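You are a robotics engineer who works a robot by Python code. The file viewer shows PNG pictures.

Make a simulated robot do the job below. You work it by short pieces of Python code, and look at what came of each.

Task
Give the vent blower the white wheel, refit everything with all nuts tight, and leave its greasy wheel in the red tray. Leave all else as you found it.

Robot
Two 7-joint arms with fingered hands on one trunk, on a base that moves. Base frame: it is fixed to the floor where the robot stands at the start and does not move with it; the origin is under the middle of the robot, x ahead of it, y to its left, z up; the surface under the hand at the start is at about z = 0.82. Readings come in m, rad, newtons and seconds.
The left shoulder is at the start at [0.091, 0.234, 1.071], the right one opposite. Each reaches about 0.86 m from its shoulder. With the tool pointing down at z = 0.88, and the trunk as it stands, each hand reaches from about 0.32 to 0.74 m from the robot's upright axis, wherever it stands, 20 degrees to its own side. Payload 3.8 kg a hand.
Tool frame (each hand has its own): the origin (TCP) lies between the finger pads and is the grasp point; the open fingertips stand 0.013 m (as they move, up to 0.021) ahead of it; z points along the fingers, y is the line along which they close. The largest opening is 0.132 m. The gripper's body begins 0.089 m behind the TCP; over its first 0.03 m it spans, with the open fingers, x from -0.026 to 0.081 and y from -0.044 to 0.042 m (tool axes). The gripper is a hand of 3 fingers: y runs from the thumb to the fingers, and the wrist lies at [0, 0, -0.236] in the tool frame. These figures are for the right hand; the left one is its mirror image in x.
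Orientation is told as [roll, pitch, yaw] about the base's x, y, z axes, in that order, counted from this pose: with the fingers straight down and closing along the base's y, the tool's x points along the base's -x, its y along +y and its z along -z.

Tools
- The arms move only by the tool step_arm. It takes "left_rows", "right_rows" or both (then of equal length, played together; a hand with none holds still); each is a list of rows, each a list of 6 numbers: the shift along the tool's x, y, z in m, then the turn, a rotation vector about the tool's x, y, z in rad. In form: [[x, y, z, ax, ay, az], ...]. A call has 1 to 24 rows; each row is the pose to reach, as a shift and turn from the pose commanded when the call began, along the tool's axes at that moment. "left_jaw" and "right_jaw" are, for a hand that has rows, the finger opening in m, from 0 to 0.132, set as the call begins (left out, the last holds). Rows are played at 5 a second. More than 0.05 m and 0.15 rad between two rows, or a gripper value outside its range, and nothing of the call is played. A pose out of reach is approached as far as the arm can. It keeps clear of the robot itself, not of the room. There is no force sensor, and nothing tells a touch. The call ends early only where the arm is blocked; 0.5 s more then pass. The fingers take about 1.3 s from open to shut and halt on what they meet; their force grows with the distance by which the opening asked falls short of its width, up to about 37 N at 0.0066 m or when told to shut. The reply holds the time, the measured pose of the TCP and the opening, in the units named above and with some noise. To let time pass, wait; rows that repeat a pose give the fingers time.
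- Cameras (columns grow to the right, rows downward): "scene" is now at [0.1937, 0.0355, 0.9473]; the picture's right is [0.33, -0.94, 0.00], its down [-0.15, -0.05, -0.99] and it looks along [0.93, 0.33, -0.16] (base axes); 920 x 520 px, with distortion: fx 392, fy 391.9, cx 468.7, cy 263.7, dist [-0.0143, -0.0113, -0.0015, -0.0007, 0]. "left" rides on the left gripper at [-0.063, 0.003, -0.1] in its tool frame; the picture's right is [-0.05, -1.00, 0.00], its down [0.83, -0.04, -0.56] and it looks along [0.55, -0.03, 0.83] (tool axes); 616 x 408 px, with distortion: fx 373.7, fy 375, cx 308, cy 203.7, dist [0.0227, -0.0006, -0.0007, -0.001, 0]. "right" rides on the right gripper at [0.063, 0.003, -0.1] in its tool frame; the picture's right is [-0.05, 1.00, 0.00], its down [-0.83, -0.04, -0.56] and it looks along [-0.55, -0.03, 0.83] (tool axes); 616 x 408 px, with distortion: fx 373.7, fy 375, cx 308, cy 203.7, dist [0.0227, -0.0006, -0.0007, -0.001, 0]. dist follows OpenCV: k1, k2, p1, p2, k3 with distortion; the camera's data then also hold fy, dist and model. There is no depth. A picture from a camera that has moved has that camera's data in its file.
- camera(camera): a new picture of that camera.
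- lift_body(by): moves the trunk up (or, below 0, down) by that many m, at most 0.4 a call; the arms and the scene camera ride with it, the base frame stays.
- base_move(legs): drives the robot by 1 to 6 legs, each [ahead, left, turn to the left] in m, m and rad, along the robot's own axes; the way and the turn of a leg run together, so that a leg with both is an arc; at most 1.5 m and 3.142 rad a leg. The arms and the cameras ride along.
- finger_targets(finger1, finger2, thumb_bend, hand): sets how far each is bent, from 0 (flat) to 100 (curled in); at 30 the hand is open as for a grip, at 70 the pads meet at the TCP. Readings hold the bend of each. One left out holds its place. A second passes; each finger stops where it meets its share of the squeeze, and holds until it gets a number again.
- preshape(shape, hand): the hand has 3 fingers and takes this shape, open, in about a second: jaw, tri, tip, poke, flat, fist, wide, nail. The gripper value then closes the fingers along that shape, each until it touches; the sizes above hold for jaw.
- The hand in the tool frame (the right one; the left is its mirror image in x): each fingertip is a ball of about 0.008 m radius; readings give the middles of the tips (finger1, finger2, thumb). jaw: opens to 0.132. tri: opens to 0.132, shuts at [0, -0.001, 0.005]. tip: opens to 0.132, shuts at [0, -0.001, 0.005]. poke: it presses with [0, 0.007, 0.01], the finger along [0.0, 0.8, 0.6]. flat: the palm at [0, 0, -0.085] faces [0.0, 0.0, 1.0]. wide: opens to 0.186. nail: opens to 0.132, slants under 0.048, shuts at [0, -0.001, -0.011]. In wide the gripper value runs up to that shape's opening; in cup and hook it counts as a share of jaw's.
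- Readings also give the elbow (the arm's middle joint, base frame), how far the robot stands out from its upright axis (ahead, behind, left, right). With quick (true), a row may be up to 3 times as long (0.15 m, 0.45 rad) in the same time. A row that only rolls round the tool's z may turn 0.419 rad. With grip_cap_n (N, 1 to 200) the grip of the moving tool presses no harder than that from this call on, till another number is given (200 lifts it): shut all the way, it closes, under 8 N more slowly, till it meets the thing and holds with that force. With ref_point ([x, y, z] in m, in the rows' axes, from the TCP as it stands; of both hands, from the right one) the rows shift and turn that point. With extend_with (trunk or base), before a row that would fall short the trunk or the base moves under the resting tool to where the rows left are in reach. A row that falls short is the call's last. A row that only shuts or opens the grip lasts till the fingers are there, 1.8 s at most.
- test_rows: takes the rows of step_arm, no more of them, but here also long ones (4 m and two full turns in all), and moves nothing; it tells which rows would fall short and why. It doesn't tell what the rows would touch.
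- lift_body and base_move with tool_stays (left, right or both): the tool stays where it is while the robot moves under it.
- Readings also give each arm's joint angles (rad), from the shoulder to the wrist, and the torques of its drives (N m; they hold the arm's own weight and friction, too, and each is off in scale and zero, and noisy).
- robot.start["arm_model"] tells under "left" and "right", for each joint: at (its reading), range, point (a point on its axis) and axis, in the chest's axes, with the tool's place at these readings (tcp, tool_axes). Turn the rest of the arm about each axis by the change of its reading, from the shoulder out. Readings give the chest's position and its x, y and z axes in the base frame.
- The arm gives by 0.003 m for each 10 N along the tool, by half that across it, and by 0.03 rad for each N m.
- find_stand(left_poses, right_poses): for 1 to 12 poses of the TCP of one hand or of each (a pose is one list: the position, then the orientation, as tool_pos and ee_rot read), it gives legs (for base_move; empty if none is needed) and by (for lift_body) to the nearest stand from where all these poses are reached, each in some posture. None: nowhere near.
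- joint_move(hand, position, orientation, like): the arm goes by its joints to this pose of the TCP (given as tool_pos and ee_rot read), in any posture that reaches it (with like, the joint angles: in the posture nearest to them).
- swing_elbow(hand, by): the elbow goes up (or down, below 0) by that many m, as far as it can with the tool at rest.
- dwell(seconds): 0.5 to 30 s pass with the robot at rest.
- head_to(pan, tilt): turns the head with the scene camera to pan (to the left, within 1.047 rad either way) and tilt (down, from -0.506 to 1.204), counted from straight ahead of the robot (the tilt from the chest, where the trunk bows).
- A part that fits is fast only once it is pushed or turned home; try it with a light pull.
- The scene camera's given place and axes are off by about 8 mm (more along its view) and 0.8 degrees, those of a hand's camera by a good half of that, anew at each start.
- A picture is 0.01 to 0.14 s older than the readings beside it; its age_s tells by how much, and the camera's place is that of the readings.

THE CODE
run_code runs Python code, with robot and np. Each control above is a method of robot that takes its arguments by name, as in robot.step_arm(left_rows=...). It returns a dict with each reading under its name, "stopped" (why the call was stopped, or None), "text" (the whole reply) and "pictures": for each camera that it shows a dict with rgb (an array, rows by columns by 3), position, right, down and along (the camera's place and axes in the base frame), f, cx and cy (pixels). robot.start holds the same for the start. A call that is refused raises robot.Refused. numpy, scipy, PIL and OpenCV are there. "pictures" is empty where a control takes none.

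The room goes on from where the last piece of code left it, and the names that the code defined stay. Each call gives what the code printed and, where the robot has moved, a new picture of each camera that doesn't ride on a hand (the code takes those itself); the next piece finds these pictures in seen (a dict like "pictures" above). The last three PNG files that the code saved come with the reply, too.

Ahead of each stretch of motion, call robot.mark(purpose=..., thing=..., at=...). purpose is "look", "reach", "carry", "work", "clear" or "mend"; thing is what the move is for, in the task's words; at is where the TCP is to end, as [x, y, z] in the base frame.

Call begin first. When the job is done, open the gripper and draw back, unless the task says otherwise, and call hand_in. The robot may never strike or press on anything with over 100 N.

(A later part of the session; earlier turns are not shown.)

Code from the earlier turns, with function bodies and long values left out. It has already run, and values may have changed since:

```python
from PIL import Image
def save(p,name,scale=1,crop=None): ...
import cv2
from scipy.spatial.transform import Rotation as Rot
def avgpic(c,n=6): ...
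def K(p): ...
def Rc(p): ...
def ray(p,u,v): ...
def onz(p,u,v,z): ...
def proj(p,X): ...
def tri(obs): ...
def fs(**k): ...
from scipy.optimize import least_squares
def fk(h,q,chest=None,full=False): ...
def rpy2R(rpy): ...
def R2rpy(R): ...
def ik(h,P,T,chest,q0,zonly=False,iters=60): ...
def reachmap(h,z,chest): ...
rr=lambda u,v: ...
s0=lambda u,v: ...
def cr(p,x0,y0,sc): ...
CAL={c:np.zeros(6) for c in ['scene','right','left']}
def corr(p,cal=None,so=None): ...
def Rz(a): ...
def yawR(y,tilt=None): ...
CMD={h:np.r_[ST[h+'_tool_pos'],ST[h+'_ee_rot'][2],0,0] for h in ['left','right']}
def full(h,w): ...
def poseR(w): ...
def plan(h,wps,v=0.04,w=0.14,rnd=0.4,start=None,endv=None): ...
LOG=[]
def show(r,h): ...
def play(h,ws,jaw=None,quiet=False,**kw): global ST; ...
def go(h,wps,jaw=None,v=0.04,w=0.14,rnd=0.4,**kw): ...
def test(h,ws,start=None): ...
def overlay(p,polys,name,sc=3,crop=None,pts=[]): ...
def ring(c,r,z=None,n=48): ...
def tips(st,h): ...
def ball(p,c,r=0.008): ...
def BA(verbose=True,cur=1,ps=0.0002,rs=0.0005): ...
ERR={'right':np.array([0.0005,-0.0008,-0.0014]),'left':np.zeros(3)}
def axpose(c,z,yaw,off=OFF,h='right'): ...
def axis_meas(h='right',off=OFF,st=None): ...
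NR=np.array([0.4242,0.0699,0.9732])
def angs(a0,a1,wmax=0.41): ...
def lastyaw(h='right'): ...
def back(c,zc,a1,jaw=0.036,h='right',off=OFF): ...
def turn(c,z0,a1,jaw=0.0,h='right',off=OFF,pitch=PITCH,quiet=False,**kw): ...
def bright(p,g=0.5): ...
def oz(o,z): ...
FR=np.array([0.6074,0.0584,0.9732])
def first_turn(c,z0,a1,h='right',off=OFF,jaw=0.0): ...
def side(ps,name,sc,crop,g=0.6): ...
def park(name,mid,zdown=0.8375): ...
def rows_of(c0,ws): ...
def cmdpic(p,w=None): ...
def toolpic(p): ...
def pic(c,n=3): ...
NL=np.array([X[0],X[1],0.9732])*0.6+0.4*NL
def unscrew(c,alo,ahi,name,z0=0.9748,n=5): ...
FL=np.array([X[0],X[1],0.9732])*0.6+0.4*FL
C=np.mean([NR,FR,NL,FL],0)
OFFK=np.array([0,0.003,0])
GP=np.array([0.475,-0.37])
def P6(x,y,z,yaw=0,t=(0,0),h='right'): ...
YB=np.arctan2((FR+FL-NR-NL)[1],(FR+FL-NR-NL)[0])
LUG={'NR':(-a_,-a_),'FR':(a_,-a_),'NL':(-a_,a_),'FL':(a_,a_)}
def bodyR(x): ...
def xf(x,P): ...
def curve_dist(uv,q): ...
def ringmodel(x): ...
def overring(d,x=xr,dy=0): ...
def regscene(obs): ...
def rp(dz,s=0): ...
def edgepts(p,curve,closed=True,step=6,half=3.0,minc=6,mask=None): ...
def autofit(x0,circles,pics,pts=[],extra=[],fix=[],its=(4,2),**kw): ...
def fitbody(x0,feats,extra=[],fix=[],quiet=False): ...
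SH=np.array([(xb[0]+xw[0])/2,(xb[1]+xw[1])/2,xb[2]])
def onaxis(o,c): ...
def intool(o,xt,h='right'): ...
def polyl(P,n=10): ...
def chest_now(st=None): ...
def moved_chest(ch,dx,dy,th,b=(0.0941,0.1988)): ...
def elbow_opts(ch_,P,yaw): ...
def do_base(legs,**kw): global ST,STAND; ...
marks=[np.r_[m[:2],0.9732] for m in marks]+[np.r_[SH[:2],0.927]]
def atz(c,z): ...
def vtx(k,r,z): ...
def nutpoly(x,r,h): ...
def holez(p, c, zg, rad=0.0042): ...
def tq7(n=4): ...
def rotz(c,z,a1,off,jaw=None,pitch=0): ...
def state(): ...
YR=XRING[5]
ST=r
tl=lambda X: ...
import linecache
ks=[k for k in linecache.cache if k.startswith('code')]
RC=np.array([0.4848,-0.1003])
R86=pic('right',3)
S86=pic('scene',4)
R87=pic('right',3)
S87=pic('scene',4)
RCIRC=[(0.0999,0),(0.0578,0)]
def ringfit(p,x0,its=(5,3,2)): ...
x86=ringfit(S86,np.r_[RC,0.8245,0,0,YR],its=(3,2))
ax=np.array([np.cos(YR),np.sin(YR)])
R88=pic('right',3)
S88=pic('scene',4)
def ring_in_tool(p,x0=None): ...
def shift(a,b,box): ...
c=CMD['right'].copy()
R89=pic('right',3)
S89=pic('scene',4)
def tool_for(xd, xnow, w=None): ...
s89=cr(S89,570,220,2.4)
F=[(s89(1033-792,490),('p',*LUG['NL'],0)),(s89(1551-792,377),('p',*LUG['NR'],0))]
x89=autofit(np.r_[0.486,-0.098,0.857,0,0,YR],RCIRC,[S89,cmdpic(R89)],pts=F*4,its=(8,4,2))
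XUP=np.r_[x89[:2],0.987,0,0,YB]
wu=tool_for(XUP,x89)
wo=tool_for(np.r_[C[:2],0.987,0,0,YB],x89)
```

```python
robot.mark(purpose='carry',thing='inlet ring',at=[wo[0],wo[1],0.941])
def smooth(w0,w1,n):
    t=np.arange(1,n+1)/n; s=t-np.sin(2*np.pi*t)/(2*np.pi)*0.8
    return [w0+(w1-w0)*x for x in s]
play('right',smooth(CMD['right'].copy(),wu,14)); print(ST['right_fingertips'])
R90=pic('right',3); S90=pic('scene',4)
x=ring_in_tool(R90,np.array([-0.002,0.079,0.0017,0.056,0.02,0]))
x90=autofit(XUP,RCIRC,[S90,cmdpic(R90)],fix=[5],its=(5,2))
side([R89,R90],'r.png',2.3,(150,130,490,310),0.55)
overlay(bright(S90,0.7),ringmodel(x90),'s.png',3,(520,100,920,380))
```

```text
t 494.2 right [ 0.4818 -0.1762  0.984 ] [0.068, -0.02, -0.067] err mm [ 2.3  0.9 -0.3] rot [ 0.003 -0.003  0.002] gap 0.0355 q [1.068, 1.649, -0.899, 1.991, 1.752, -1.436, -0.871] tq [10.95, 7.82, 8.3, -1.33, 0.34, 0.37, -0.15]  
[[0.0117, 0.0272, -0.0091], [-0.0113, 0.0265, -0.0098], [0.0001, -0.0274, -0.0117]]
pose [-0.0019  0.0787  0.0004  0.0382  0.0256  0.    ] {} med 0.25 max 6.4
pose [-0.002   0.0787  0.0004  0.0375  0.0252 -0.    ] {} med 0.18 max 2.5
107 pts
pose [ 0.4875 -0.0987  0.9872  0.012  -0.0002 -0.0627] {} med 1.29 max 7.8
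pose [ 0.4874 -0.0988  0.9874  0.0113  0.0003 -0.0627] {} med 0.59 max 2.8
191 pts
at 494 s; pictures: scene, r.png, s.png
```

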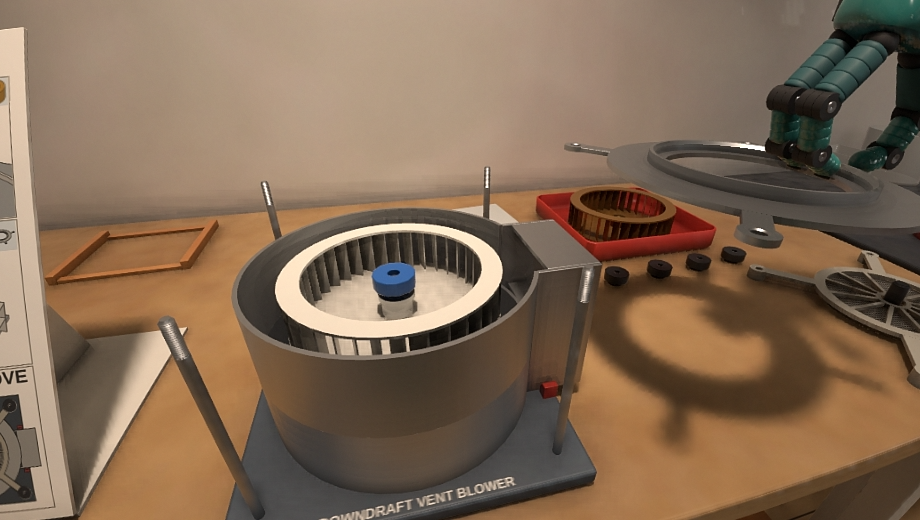

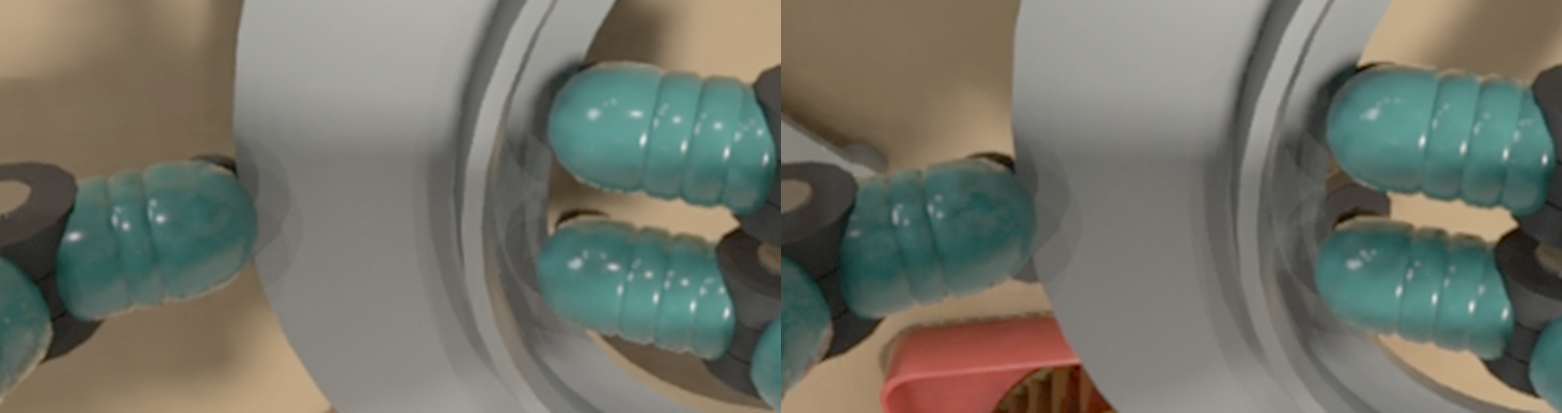

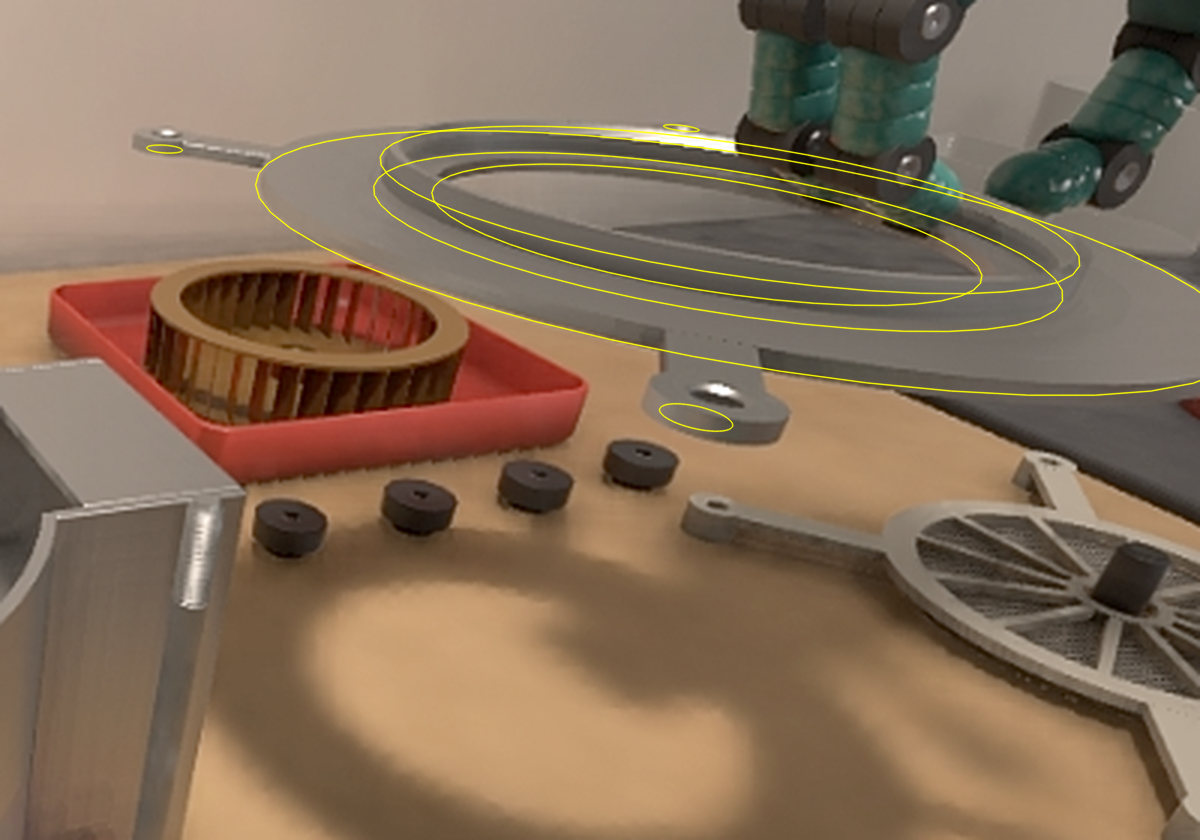

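```python
x90=np.r_[0.4872,-0.0988,0.9883,0.02,0.002,YB]
wo=tool_for(np.r_[C[:2],0.987,0,0,YB],x90); print(wo)
play('right',smooth(CMD['right'].copy(),wo,22)); print(ST['right_fingertips'])
R91=pic('right',3); S91=pic('scene',5)
x=ring_in_tool(R91,np.array([-0.002,0.079,0.0004,0.04,0.02,0]))
x91=np.r_[C[:2],0.987,0,0,YB]
overlay(bright(S91,0.7),ringmodel(x91),'s.png',3,(110,110,650,350),marks)
overlay(cmdpic(bright(R91,0.7)),ringmodel(x91),'r.png',2.5,None,marks)
```

```text
[ 0.5134  0.0775  0.9846 -0.0679  0.0433 -0.0232]
t 498.9 right [0.5134 0.0777 0.9847] [0.046, -0.024, -0.068] err mm [0.  0.2 0.1] rot [ 0.001 -0.004  0.   ] gap 0.0355 q [1.433, 0.934, -1.056, 1.936, 1.562, -1.639, -0.211] tq [16.8, 4.08, 8.29, -0.52, 0.06, 0.43, -0.09]  
[[0.0117, 0.0272, -0.0091], [-0.0125, 0.0263, -0.0097], [0.0001, -0.0274, -0.0117]]
pose [-0.0018  0.0784  0.0003  0.0317  0.0249 -0.    ] {} med 0.25 max 7.0
pose [-0.0019  0.0784  0.0004  0.0327  0.0242 -0.    ] {} med 0.19 max 2.3
94 pts
at 499 s; pictures: scene, s.png, r.png
```

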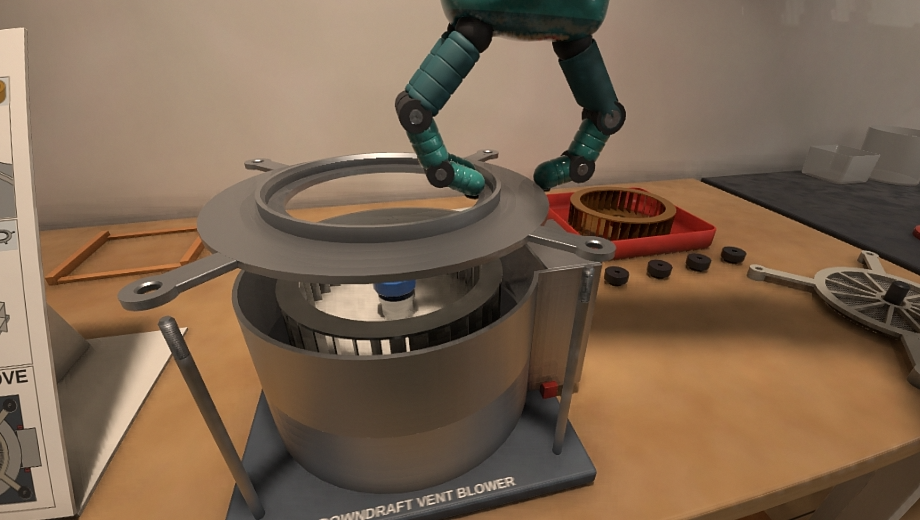

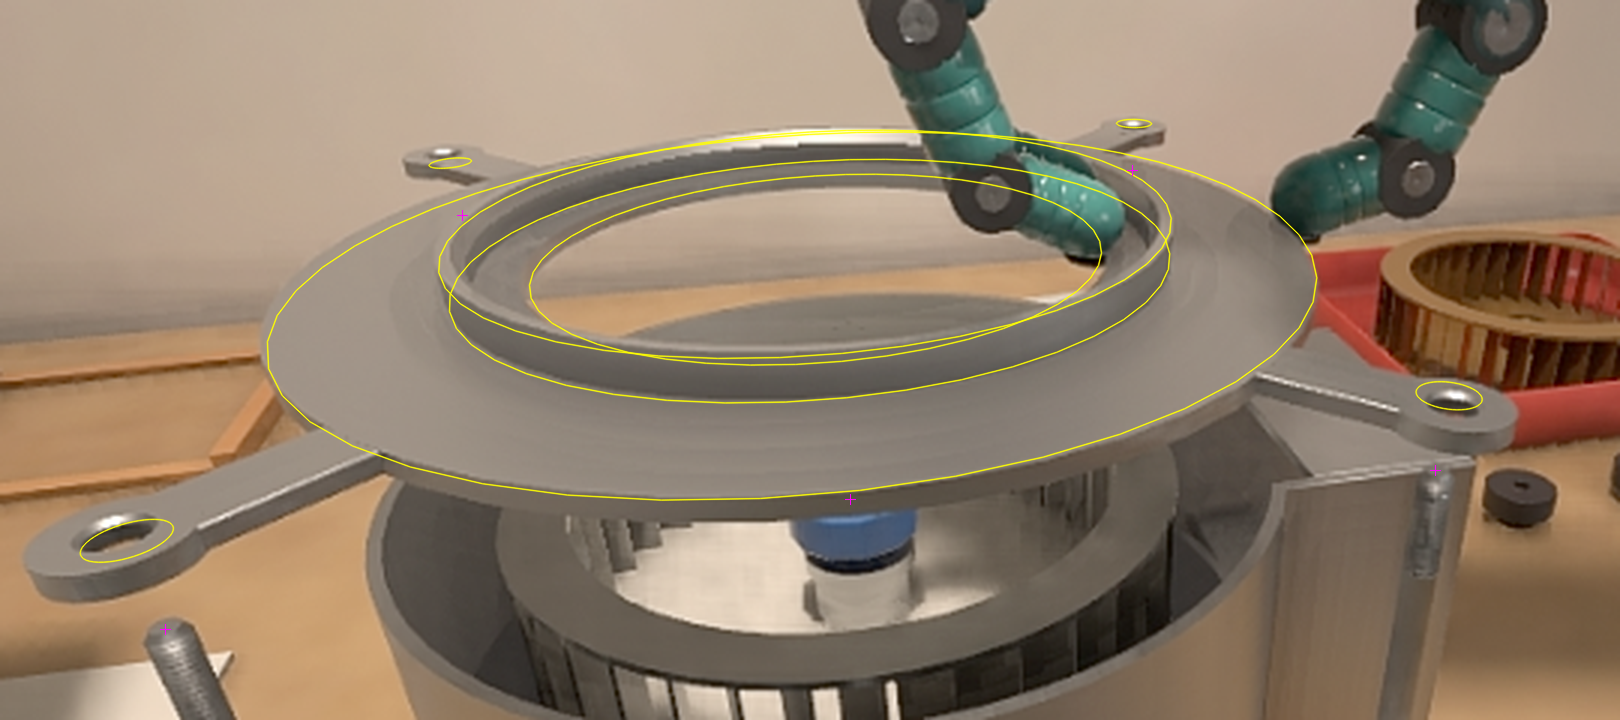

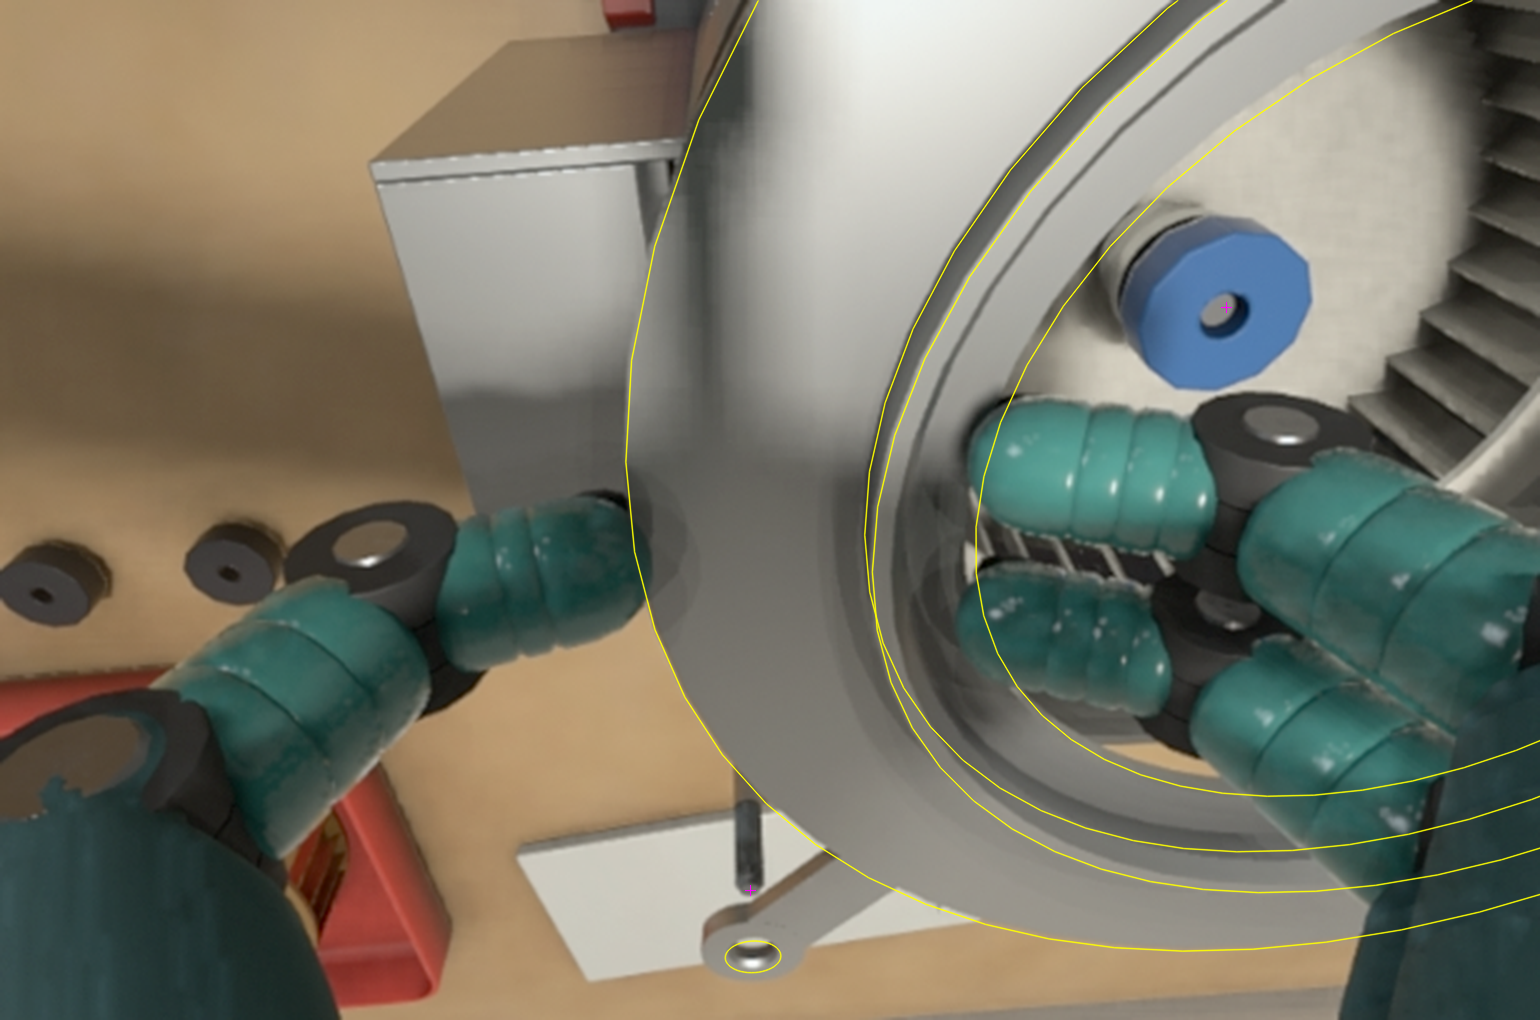

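```python
def tiles(p,cs,half,sc,name,g=0.7,polys=None,pts=[]):
    ims=[]; crs=[]; q=corr(p)
    for c_ in cs:
        x0,y0=int(c_[0]-half[0]),int(c_[1]-half[1]); box=(x0,y0,x0+2*half[0],y0+2*half[1])
        overlay(bright(p,g),polys or [],'_t.png',sc,box,pts); ims.append(np.array(Image.open('_t.png'))); crs.append(cr(p,x0,y0,sc))
    Image.fromarray(np.vstack([np.hstack(ims[:2]),np.hstack(ims[2:])]) if len(ims)==4 else np.hstack(ims)).save(name); import os; os.remove('_t.png')
    W,H=2*half[0]*sc,2*half[1]*sc
    def o(u,v):
        k=int(u//W)+(2*int(v//H) if len(ims)==4 else 0); return crs[k](u%W,v%H)
    return o
cs=[proj(corr(S91),np.r_[m[:2],0.979])[0] for m in (FL,FR,NL,NR)]
ot=tiles(S91,cs,(36,30),10,'s.png')
save(bright(R91,0.7),'r.png',10,(265,310,345,400))
```

```text
at 499 s; pictures: s.png, r.png
```

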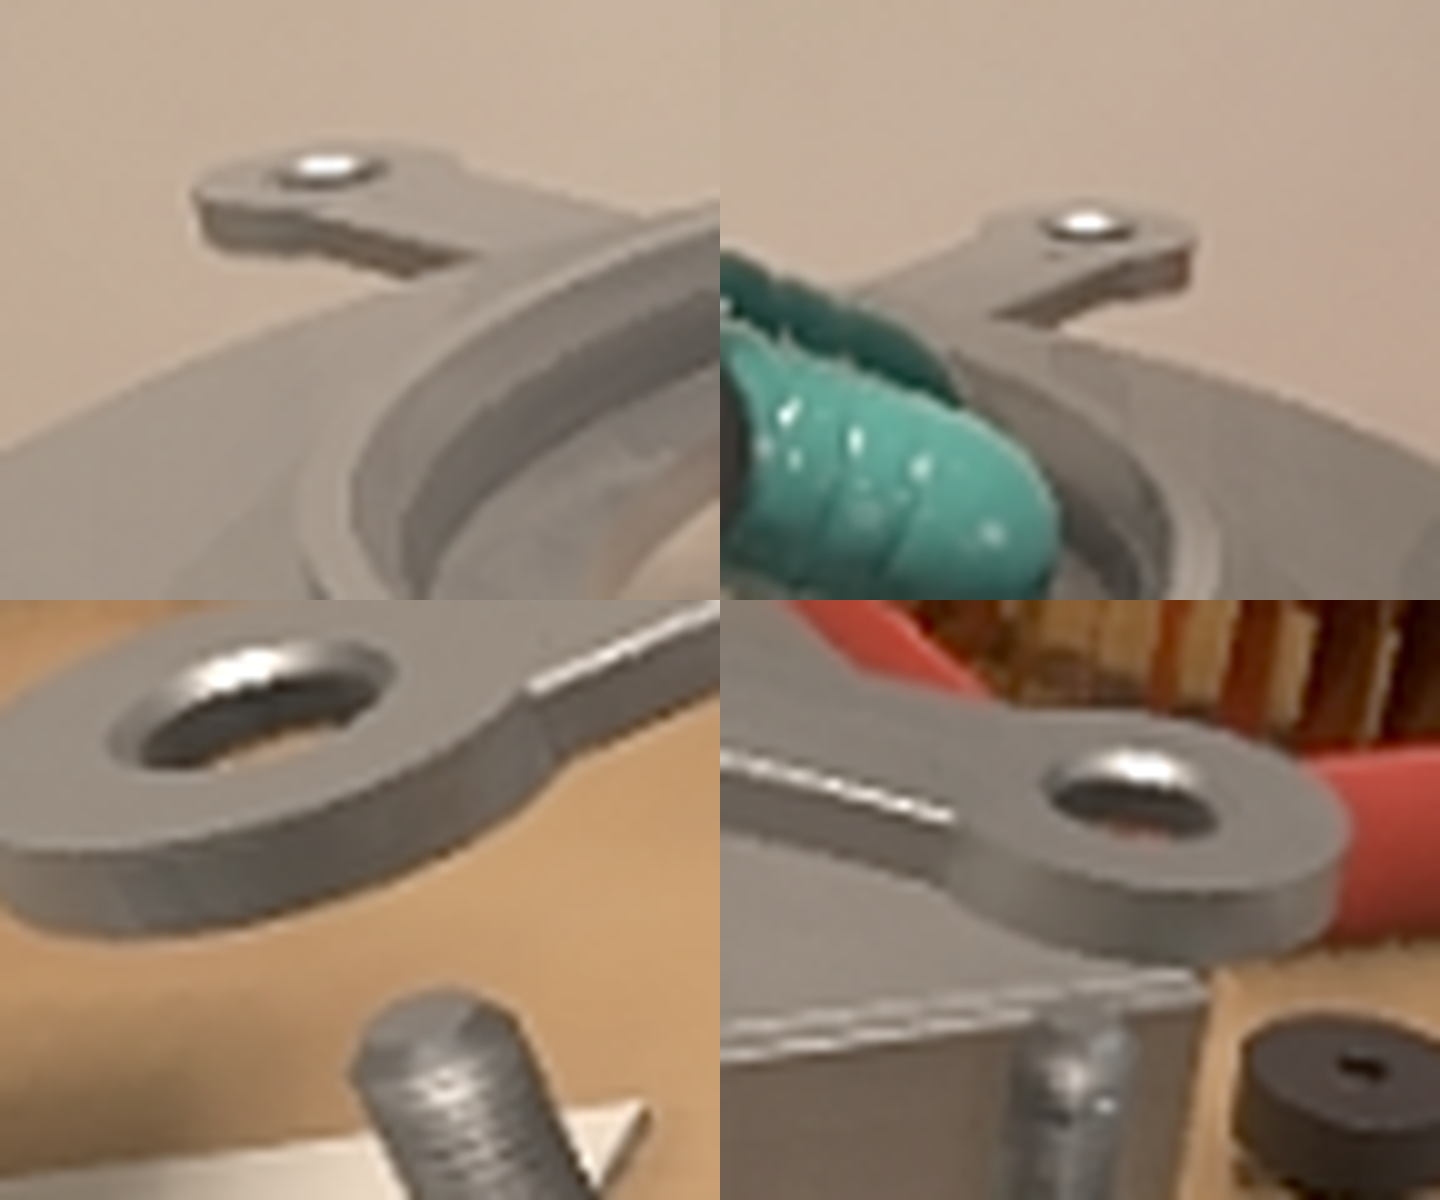

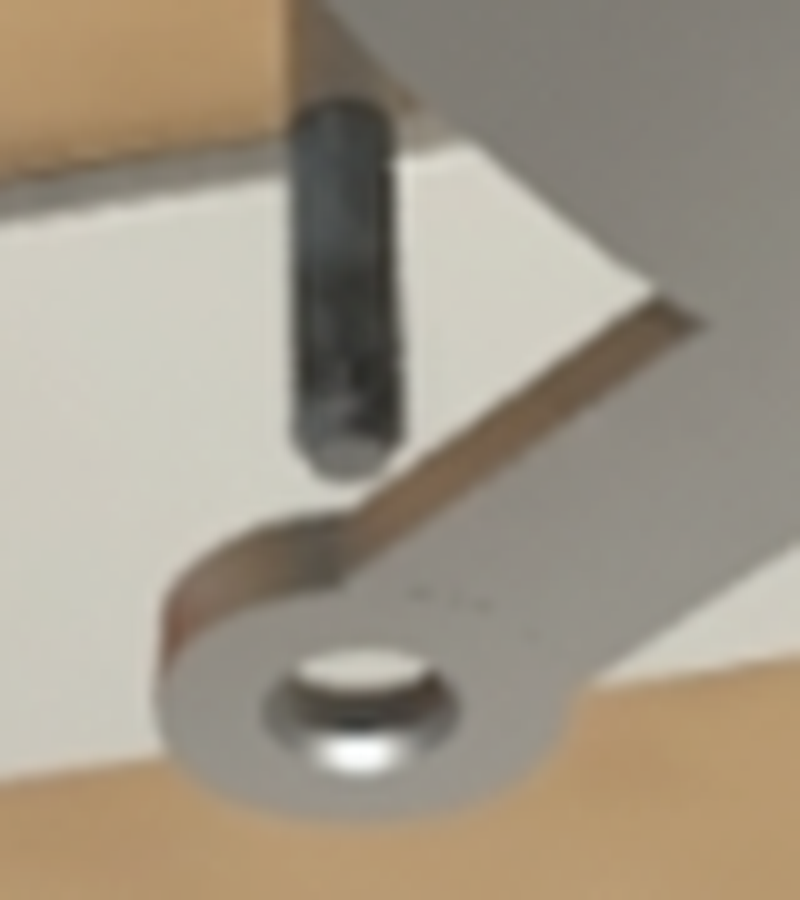

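```python
def regpic(obs,sp=0.001,sr=0.003):
    p=obs[0][0][0]; X=np.array([x for _,x in obs]); uv=np.array([o[1:] for o,_ in obs]); q0=corr(p); cam=p['cam']
    def f(d): return np.r_[((proj(corr(q0,d),X)-uv)/0.4).ravel(),d/np.array([sp]*3+[sr]*3)]
    sol=least_squares(f,np.zeros(6),x_scale=0.001); q=corr(q0,sol.x)
    R=Rc(q)@Rot.from_rotvec(CAL[cam][3:]).as_matrix().T
    p['position']=q['position']-R@CAL[cam][:3]; p['right'],p['down'],p['along']=R.T
    print('reg',sol.x,(sol.fun[:-6]*0.4).round(1))
tip=lambda m:np.r_[m[:2],0.9732]
regpic([(ot(428,1012),tip(NL)),(ot(1078,1018),tip(NR))])
q91=cmdpic(R91); orr=cr(q91,265,310,10); o25=cr(q91,0,0,2.5)
regpic([(orr(347,455),tip(FR)),(o25(1217,311),np.r_[SH[:2],0.927])])
F=[(ot(328,170),('p',*LUG['FL'],0)),(ot(1088,226),('p',*LUG['FR'],0)),(ot(253,706),('p',*LUG['NL'],0)),(ot(1132,794),('p',*LUG['NR'],0)),(orr(362,712),('p',*LUG['FR'],0))]
xp=fitbody(x91,F)
xq=autofit(xp,RCIRC,[S91,q91],pts=F*6,its=(2,))
for x in (xp,xq):
    print([(k,((xf(x,[*LUG[k],-0.004])[0]-tip(globals()[k]))*1e3).round(1)) for k in LUG])
```

```text
reg [-0.0001  0.0003 -0.0002  0.0001 -0.0005 -0.0028] [ 0.   0.1 -0.  -0.1]
reg [ 0.0003 -0.0003 -0.0016  0.0007  0.0012  0.0019] [-0.2  0.   0.2 -0. ]
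pose [ 0.5193  0.1565  0.988   0.0125 -0.0064 -0.0596] {} med 0.07 max 0.7
pose [ 0.5198  0.1562  0.9878  0.0119 -0.0051 -0.0597] {} med 0.43 max 3.3
266 pts
[('NR', array([-1.8,  0.6,  9.1])), ('FR', array([-2.1,  1.2, 10.2])), ('NL', array([-1.6,  0.2, 11.5])), ('FL', array([-1.4,  0.7, 12.5]))]
[('NR', array([-1.3,  0.4,  9.1])), ('FR', array([-1.6,  0.9,  9.9])), ('NL', array([-1.1, -0. , 11.3])), ('FL', array([-0.8,  0.5, 12.1]))]
at 499 s; pictures: none, as the robot has not moved
```

```python
xn=(xp+xq)/2; W91=CMD['right'].copy()
def ringto(z,dxy=(0,0)): return tool_for(np.r_[C[0]+dxy[0],C[1]+dxy[1],z,0,0,YB],xn,W91)
robot.mark(purpose='work',thing='inlet ring',at=list(ringto(0.945)[:3]))
play('right',[ringto(z) for z in (0.9855,0.982,0.979,0.9765,0.9745)])
R92=pic('right',3); S92=pic('scene',5)
x=ring_in_tool(R92,np.array([-0.002,0.0784,0.0004,0.033,0.024,0]))
ot=tiles(S92,cs,(36,30),10,'s.png')
save(bright(R92,0.7),'r.png',10,(265,320,345,405))
```

```text
t 500.3 right [0.5154 0.0783 0.9722] [0.031, -0.024, -0.066] err mm [0.8 1.4 0. ] rot [-0.002 -0.009  0.005] gap 0.0355 q [1.421, 0.92, -1.073, 1.927, 1.538, -1.635, -0.213] tq [15.76, 3.17, 8.16, 0.31, 0.03, 0.54, -0.03]  
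pose [-0.0018  0.0785  0.0006  0.0357  0.0231 -0.    ] {} med 0.20 max 5.6
pose [-0.0019  0.0785  0.0006  0.0353  0.0228 -0.    ] {} med 0.14 max 2.5
96 pts
at 500 s; pictures: scene, s.png, r.png
```

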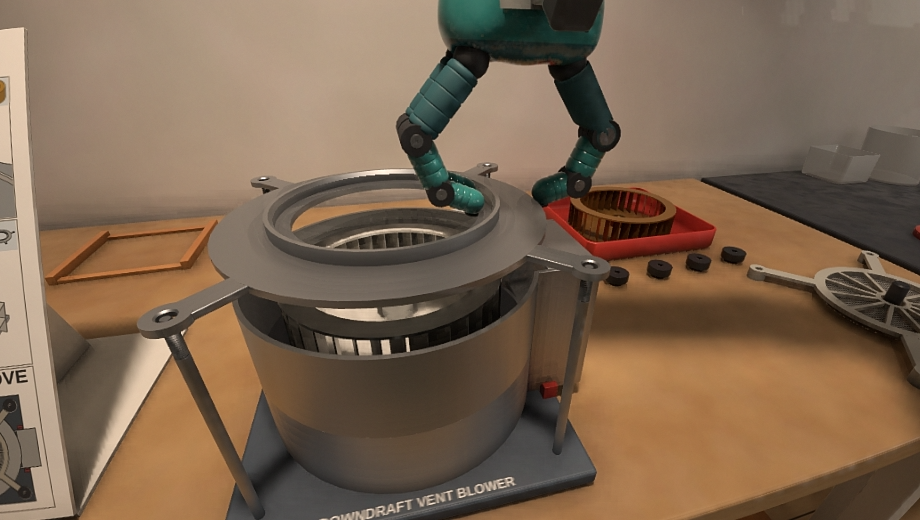

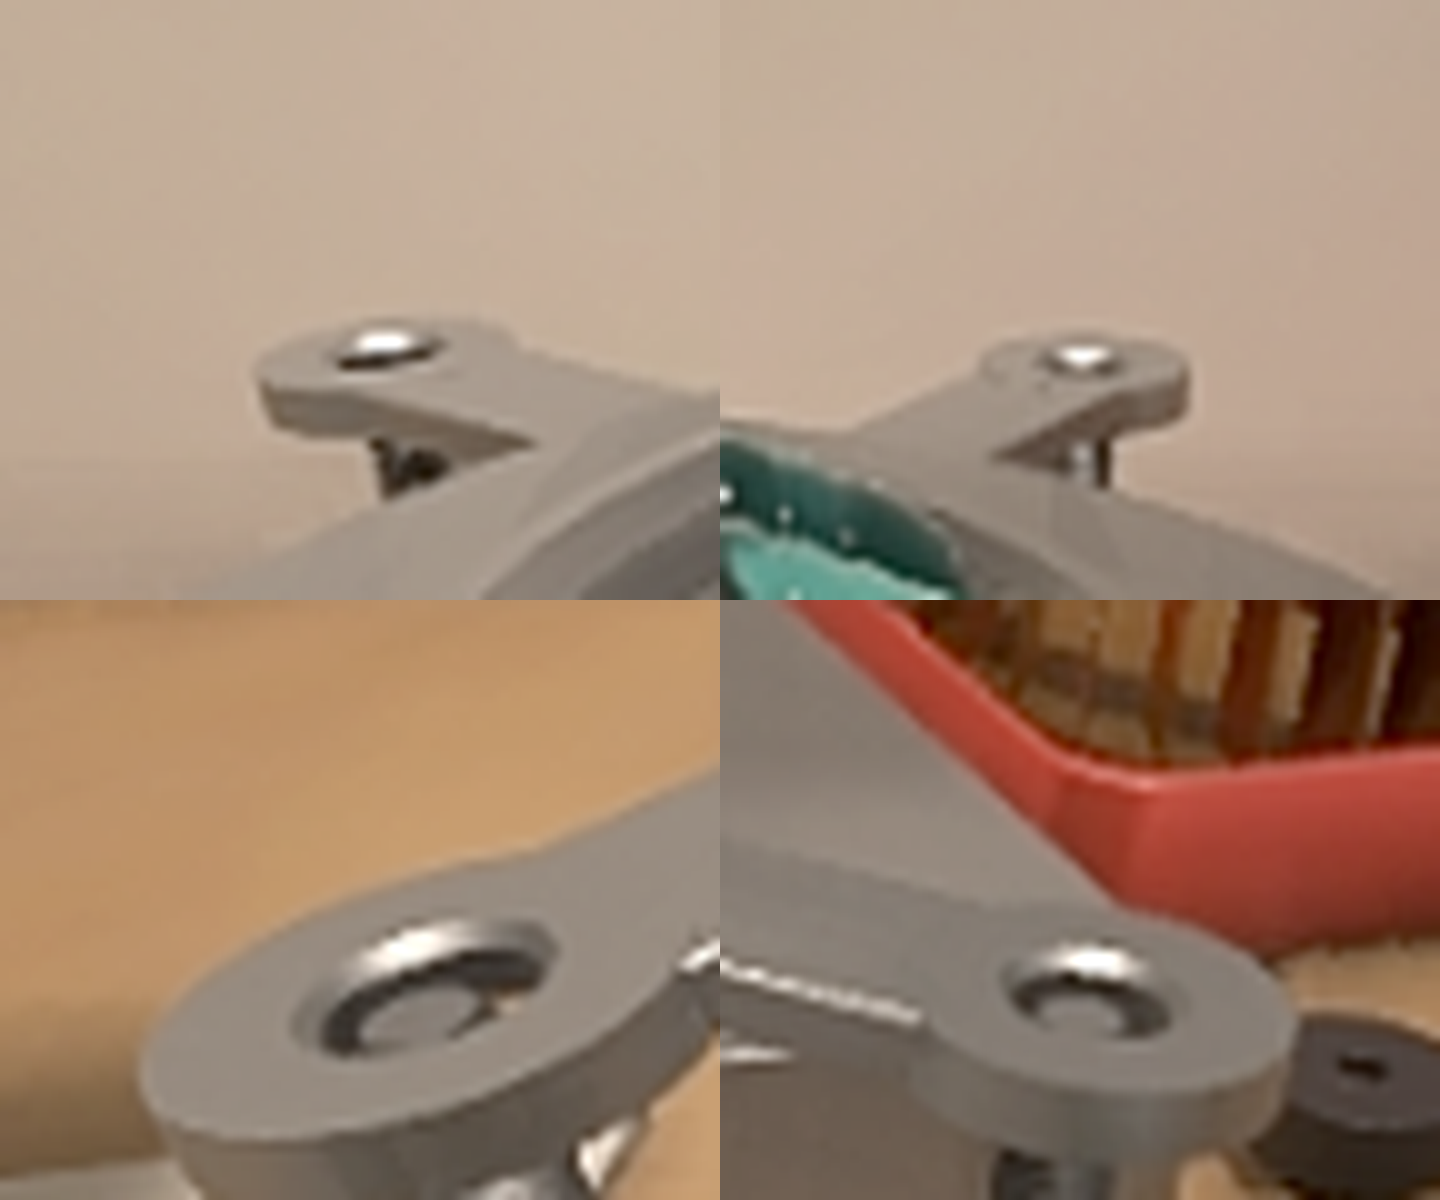

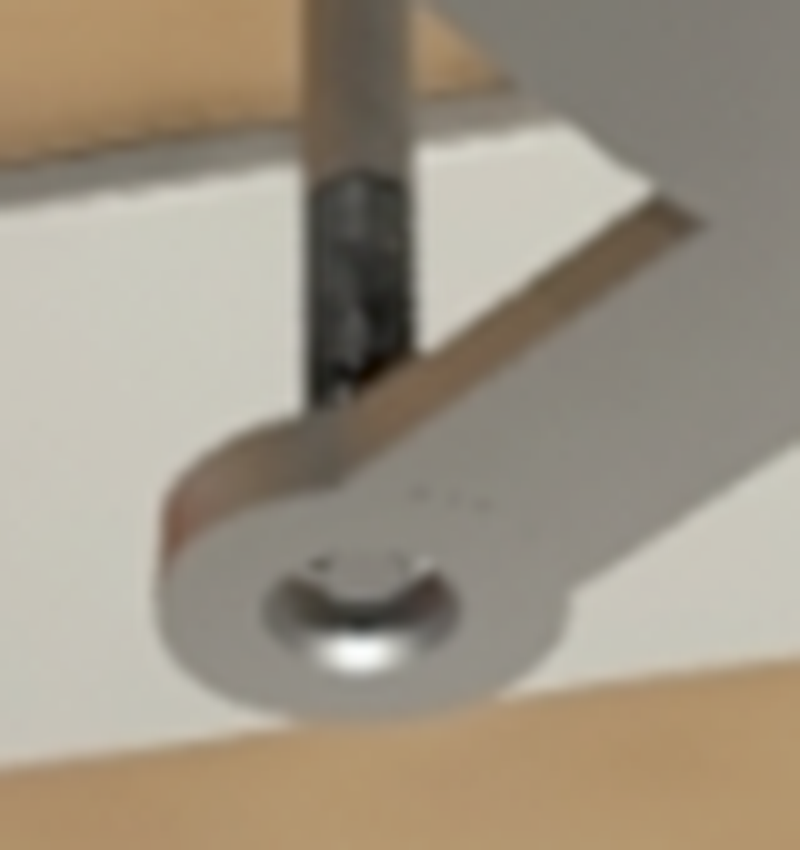

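```python
d=(-0.0004,-0.0002)
play('right',[ringto(z,d) for z in (0.972,0.968,0.963,0.958,0.955)])
R93=pic('right',2); x=ring_in_tool(R93,np.array([-0.002,0.0784,0.0004,0.033,0.024,0]))
if abs(x[3]-0.034)<0.025 and abs(x[4]-0.023)<0.025:
    play('right',[ringto(z,d) for z in (0.951,0.9475,0.9452,0.944)])
    R93=pic('right',2); x=ring_in_tool(R93,np.array([-0.002,0.0784,0.0004,0.033,0.024,0]))
S93=pic('scene',4)
overlay(bright(S93,0.7),ringmodel(np.r_[C[:2],0.9445,0,0,YB]),'s.png',3,(130,150,640,420),marks)
save(bright(R93,0.7),'r.png',2)
```

```text
t 501.6 right [0.5159 0.0769 0.953 ] [0.034, -0.019, -0.069] err mm [1.7 0.2 0.3] rot [ 0.002 -0.004  0.002] gap 0.0351 q [1.389, 0.913, -1.093, 1.927, 1.501, -1.609, -0.215] tq [15.91, 3.39, 8.57, 0.06, 0.1, 0.32, -0.17]  
pose [-0.0018  0.0783 -0.      0.0283  0.0319 -0.    ] {} med 0.24 max 6.1
pose [-0.0019  0.0783  0.0001  0.0273  0.0315 -0.    ] {} med 0.15 max 2.6
91 pts
t 502.7 right [0.5153 0.0772 0.9413] [0.032, -0.023, -0.069] err mm [ 1.1  0.5 -0.4] rot [-0.001 -0.008  0.002] gap 0.0354 q [1.372, 0.906, -1.105, 1.925, 1.477, -1.595, -0.215] tq [15.59, 3.62, 7.16, 0.04, 0.08, 0.35, -0.12]  
pose [-0.002   0.0783  0.0006  0.0331  0.0265  0.    ] {} med 0.20 max 5.5
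pose [-0.0021  0.0783  0.0006  0.0329  0.0262  0.    ] {} med 0.19 max 2.2
107 pts
at 503 s; pictures: scene, s.png, r.png
```

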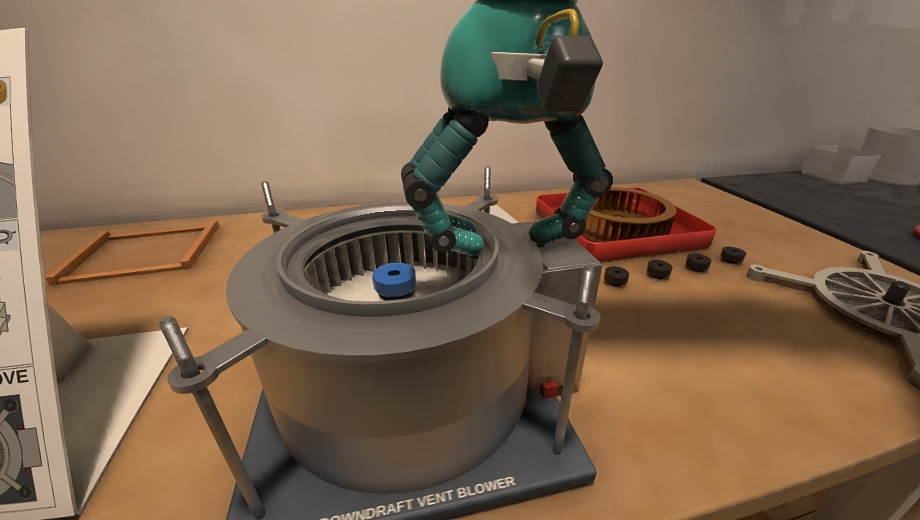

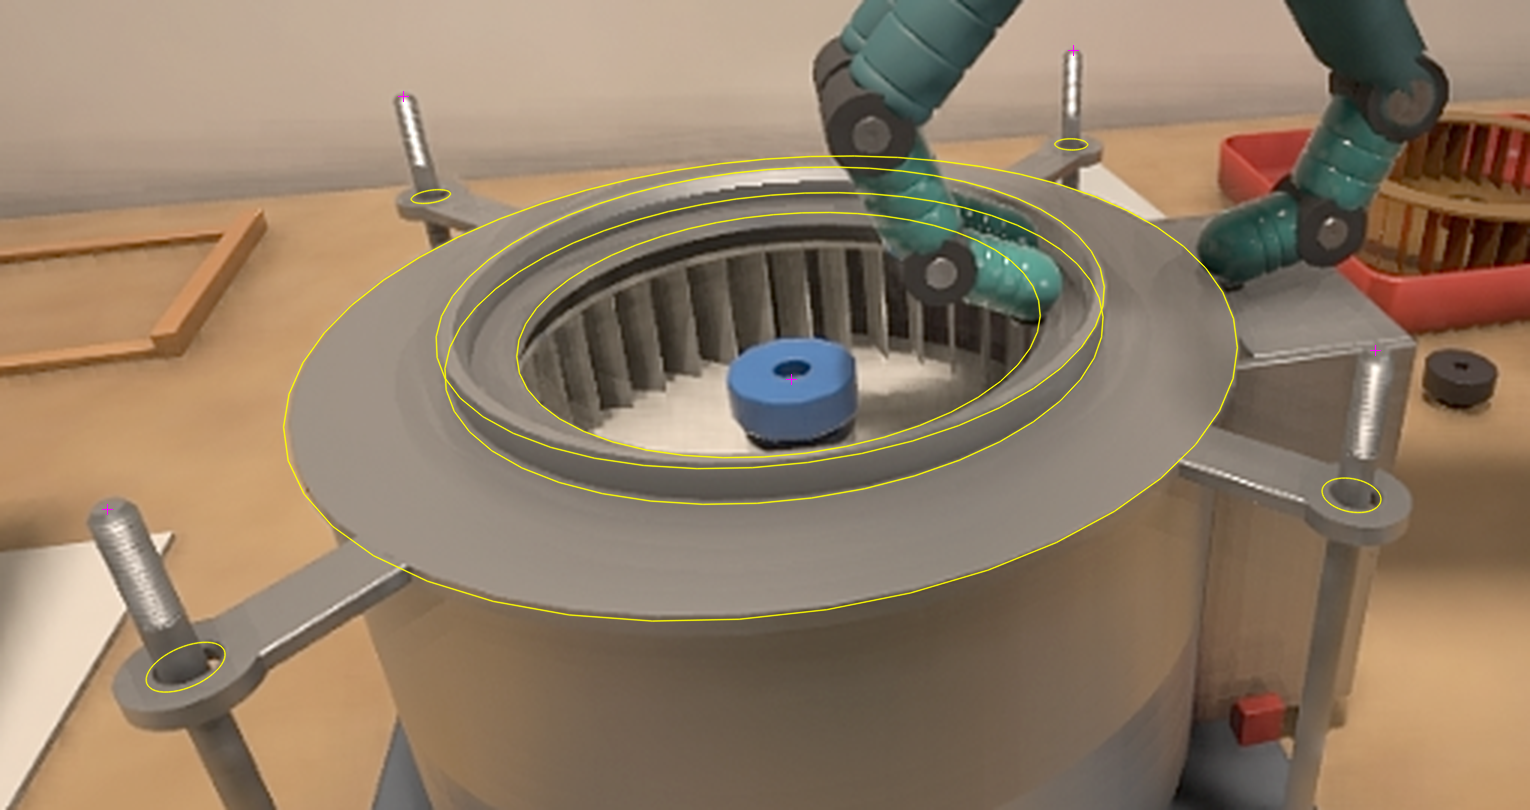

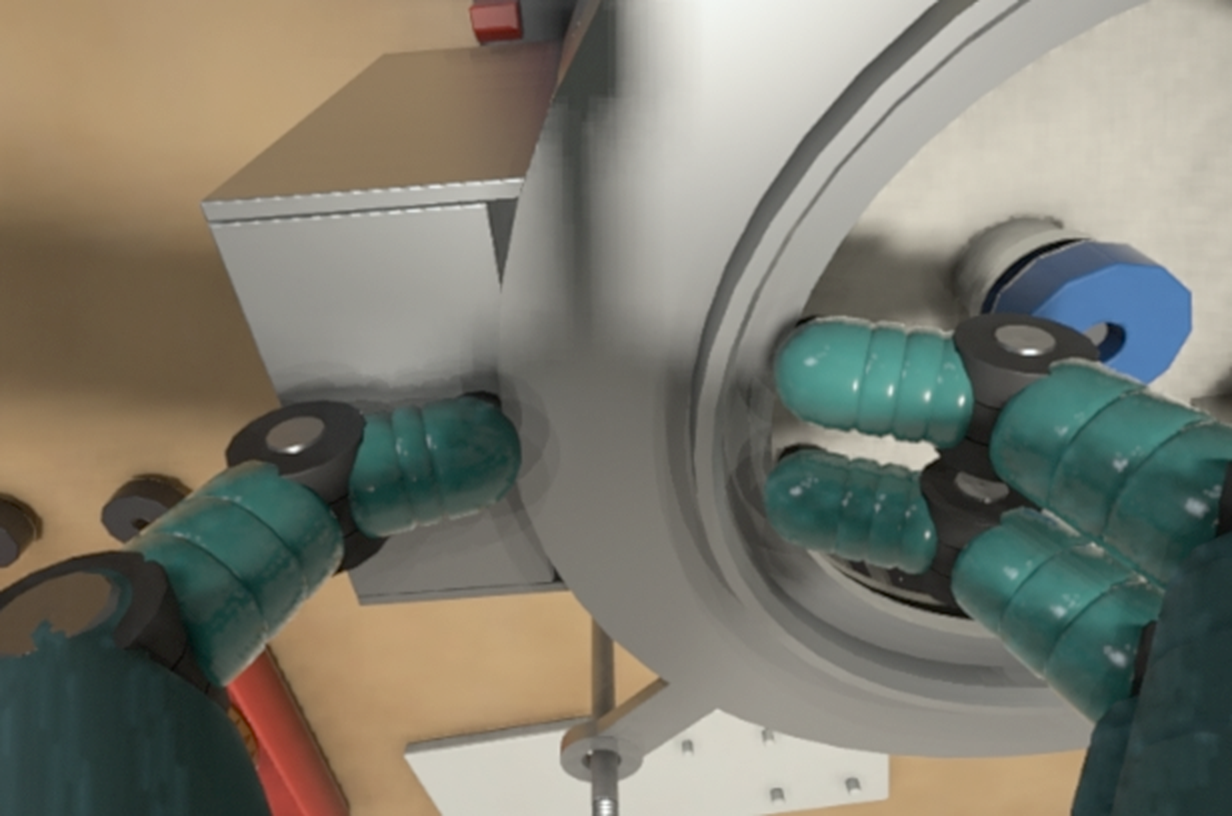

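```python
robot.mark(purpose='clear',thing='inlet ring',at=[0.514,0.07,0.995])
c=CMD['right'].copy()
play('right',[c,c+[0,0,0.001,0,0,0]],jaw=0.046); print(ST['right_fingertips'])
go('right',[c+[0,0,0.02,0,0,0],P6(0.513,0.07,0.997,-0.06)],v=0.018)
R94=pic('right',3); S94=pic('scene',5)
x94=autofit(np.r_[C[:2],0.944,0,0,YB],RCIRC+[(0.0708,0.008)],[S94,cmdpic(R94)],fix=[5],its=(3,2))
r=robot.preshape(shape='jaw',hand='right'); ST=r; LOG.append(r)
robot.mark(purpose='reach',thing='mesh and guard',at=[GP[0],GP[1],0.851])
ws=plan('right',[P6(0.495,-0.12,0.995,-0.03),axpose(GP,0.93,0,OFFK),axpose(GP,0.888,0,OFFK)],v=0.04)
r=test('right',ws); assert 'every row' in r['text']
play('right',ws,jaw=0.03)
R95=pic('right',4); S95=pic('scene',4)
save(bright(R95,0.8),'r.png',2.5); save(bright(S95,0.75),'s.png',3,(130,150,640,520))
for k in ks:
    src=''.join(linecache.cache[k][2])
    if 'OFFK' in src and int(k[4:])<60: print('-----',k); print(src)
```

```text
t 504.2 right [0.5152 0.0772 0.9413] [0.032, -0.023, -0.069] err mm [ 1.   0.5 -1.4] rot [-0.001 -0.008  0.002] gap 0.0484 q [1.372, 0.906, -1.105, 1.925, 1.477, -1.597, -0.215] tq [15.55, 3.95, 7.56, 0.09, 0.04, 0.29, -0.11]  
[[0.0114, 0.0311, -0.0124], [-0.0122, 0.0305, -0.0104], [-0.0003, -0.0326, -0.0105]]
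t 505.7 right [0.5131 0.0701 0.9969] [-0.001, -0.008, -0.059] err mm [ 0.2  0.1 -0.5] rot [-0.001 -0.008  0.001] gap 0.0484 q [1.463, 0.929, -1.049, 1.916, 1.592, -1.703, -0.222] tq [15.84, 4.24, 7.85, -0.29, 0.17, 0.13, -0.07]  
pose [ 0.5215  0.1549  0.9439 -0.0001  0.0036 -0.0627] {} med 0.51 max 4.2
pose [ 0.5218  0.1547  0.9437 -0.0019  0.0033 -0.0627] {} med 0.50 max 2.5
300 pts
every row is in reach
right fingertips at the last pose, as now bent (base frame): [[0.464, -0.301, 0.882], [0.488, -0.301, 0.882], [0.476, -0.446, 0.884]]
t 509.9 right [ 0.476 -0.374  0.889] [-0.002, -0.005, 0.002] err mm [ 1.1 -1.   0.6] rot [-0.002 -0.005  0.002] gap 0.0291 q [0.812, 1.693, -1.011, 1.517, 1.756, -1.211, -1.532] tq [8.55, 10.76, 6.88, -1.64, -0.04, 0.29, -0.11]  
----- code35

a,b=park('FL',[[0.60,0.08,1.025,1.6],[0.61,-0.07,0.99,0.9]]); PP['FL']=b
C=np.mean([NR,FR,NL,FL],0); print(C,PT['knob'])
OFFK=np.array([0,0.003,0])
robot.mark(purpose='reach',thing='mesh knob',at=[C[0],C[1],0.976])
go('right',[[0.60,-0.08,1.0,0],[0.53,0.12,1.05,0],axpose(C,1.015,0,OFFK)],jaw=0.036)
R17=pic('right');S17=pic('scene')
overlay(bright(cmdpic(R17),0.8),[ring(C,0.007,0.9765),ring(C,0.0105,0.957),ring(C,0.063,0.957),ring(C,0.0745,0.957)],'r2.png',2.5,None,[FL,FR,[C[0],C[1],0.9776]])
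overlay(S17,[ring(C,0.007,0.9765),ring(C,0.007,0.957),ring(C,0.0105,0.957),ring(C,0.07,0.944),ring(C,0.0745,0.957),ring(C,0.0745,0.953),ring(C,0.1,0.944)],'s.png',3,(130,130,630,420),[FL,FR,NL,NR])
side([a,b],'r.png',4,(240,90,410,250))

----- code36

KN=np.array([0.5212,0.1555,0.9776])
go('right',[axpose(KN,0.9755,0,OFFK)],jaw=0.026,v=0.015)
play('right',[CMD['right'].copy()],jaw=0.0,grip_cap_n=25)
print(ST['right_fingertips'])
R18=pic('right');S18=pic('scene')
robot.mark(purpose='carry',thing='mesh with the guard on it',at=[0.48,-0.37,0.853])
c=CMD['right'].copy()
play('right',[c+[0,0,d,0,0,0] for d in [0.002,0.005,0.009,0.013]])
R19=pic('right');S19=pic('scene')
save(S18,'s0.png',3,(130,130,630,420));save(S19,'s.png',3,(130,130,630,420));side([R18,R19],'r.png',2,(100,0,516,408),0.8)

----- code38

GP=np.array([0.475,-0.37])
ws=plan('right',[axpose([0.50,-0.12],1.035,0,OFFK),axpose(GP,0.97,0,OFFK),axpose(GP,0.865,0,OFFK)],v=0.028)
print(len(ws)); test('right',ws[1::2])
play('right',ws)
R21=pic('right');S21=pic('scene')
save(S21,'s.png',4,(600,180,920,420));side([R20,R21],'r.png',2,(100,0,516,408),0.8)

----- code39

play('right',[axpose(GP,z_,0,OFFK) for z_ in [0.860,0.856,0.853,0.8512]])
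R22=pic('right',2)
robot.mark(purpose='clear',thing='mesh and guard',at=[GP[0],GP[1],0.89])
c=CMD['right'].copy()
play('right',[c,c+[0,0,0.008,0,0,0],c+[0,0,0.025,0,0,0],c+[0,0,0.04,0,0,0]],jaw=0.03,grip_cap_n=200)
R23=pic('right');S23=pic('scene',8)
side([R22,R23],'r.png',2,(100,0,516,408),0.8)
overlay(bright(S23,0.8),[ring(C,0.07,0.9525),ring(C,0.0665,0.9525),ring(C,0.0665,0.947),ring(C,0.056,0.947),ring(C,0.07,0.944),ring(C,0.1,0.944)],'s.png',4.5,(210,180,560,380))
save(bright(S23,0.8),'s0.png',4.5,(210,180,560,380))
at 510 s; pictures: scene, r.png, s.png
```

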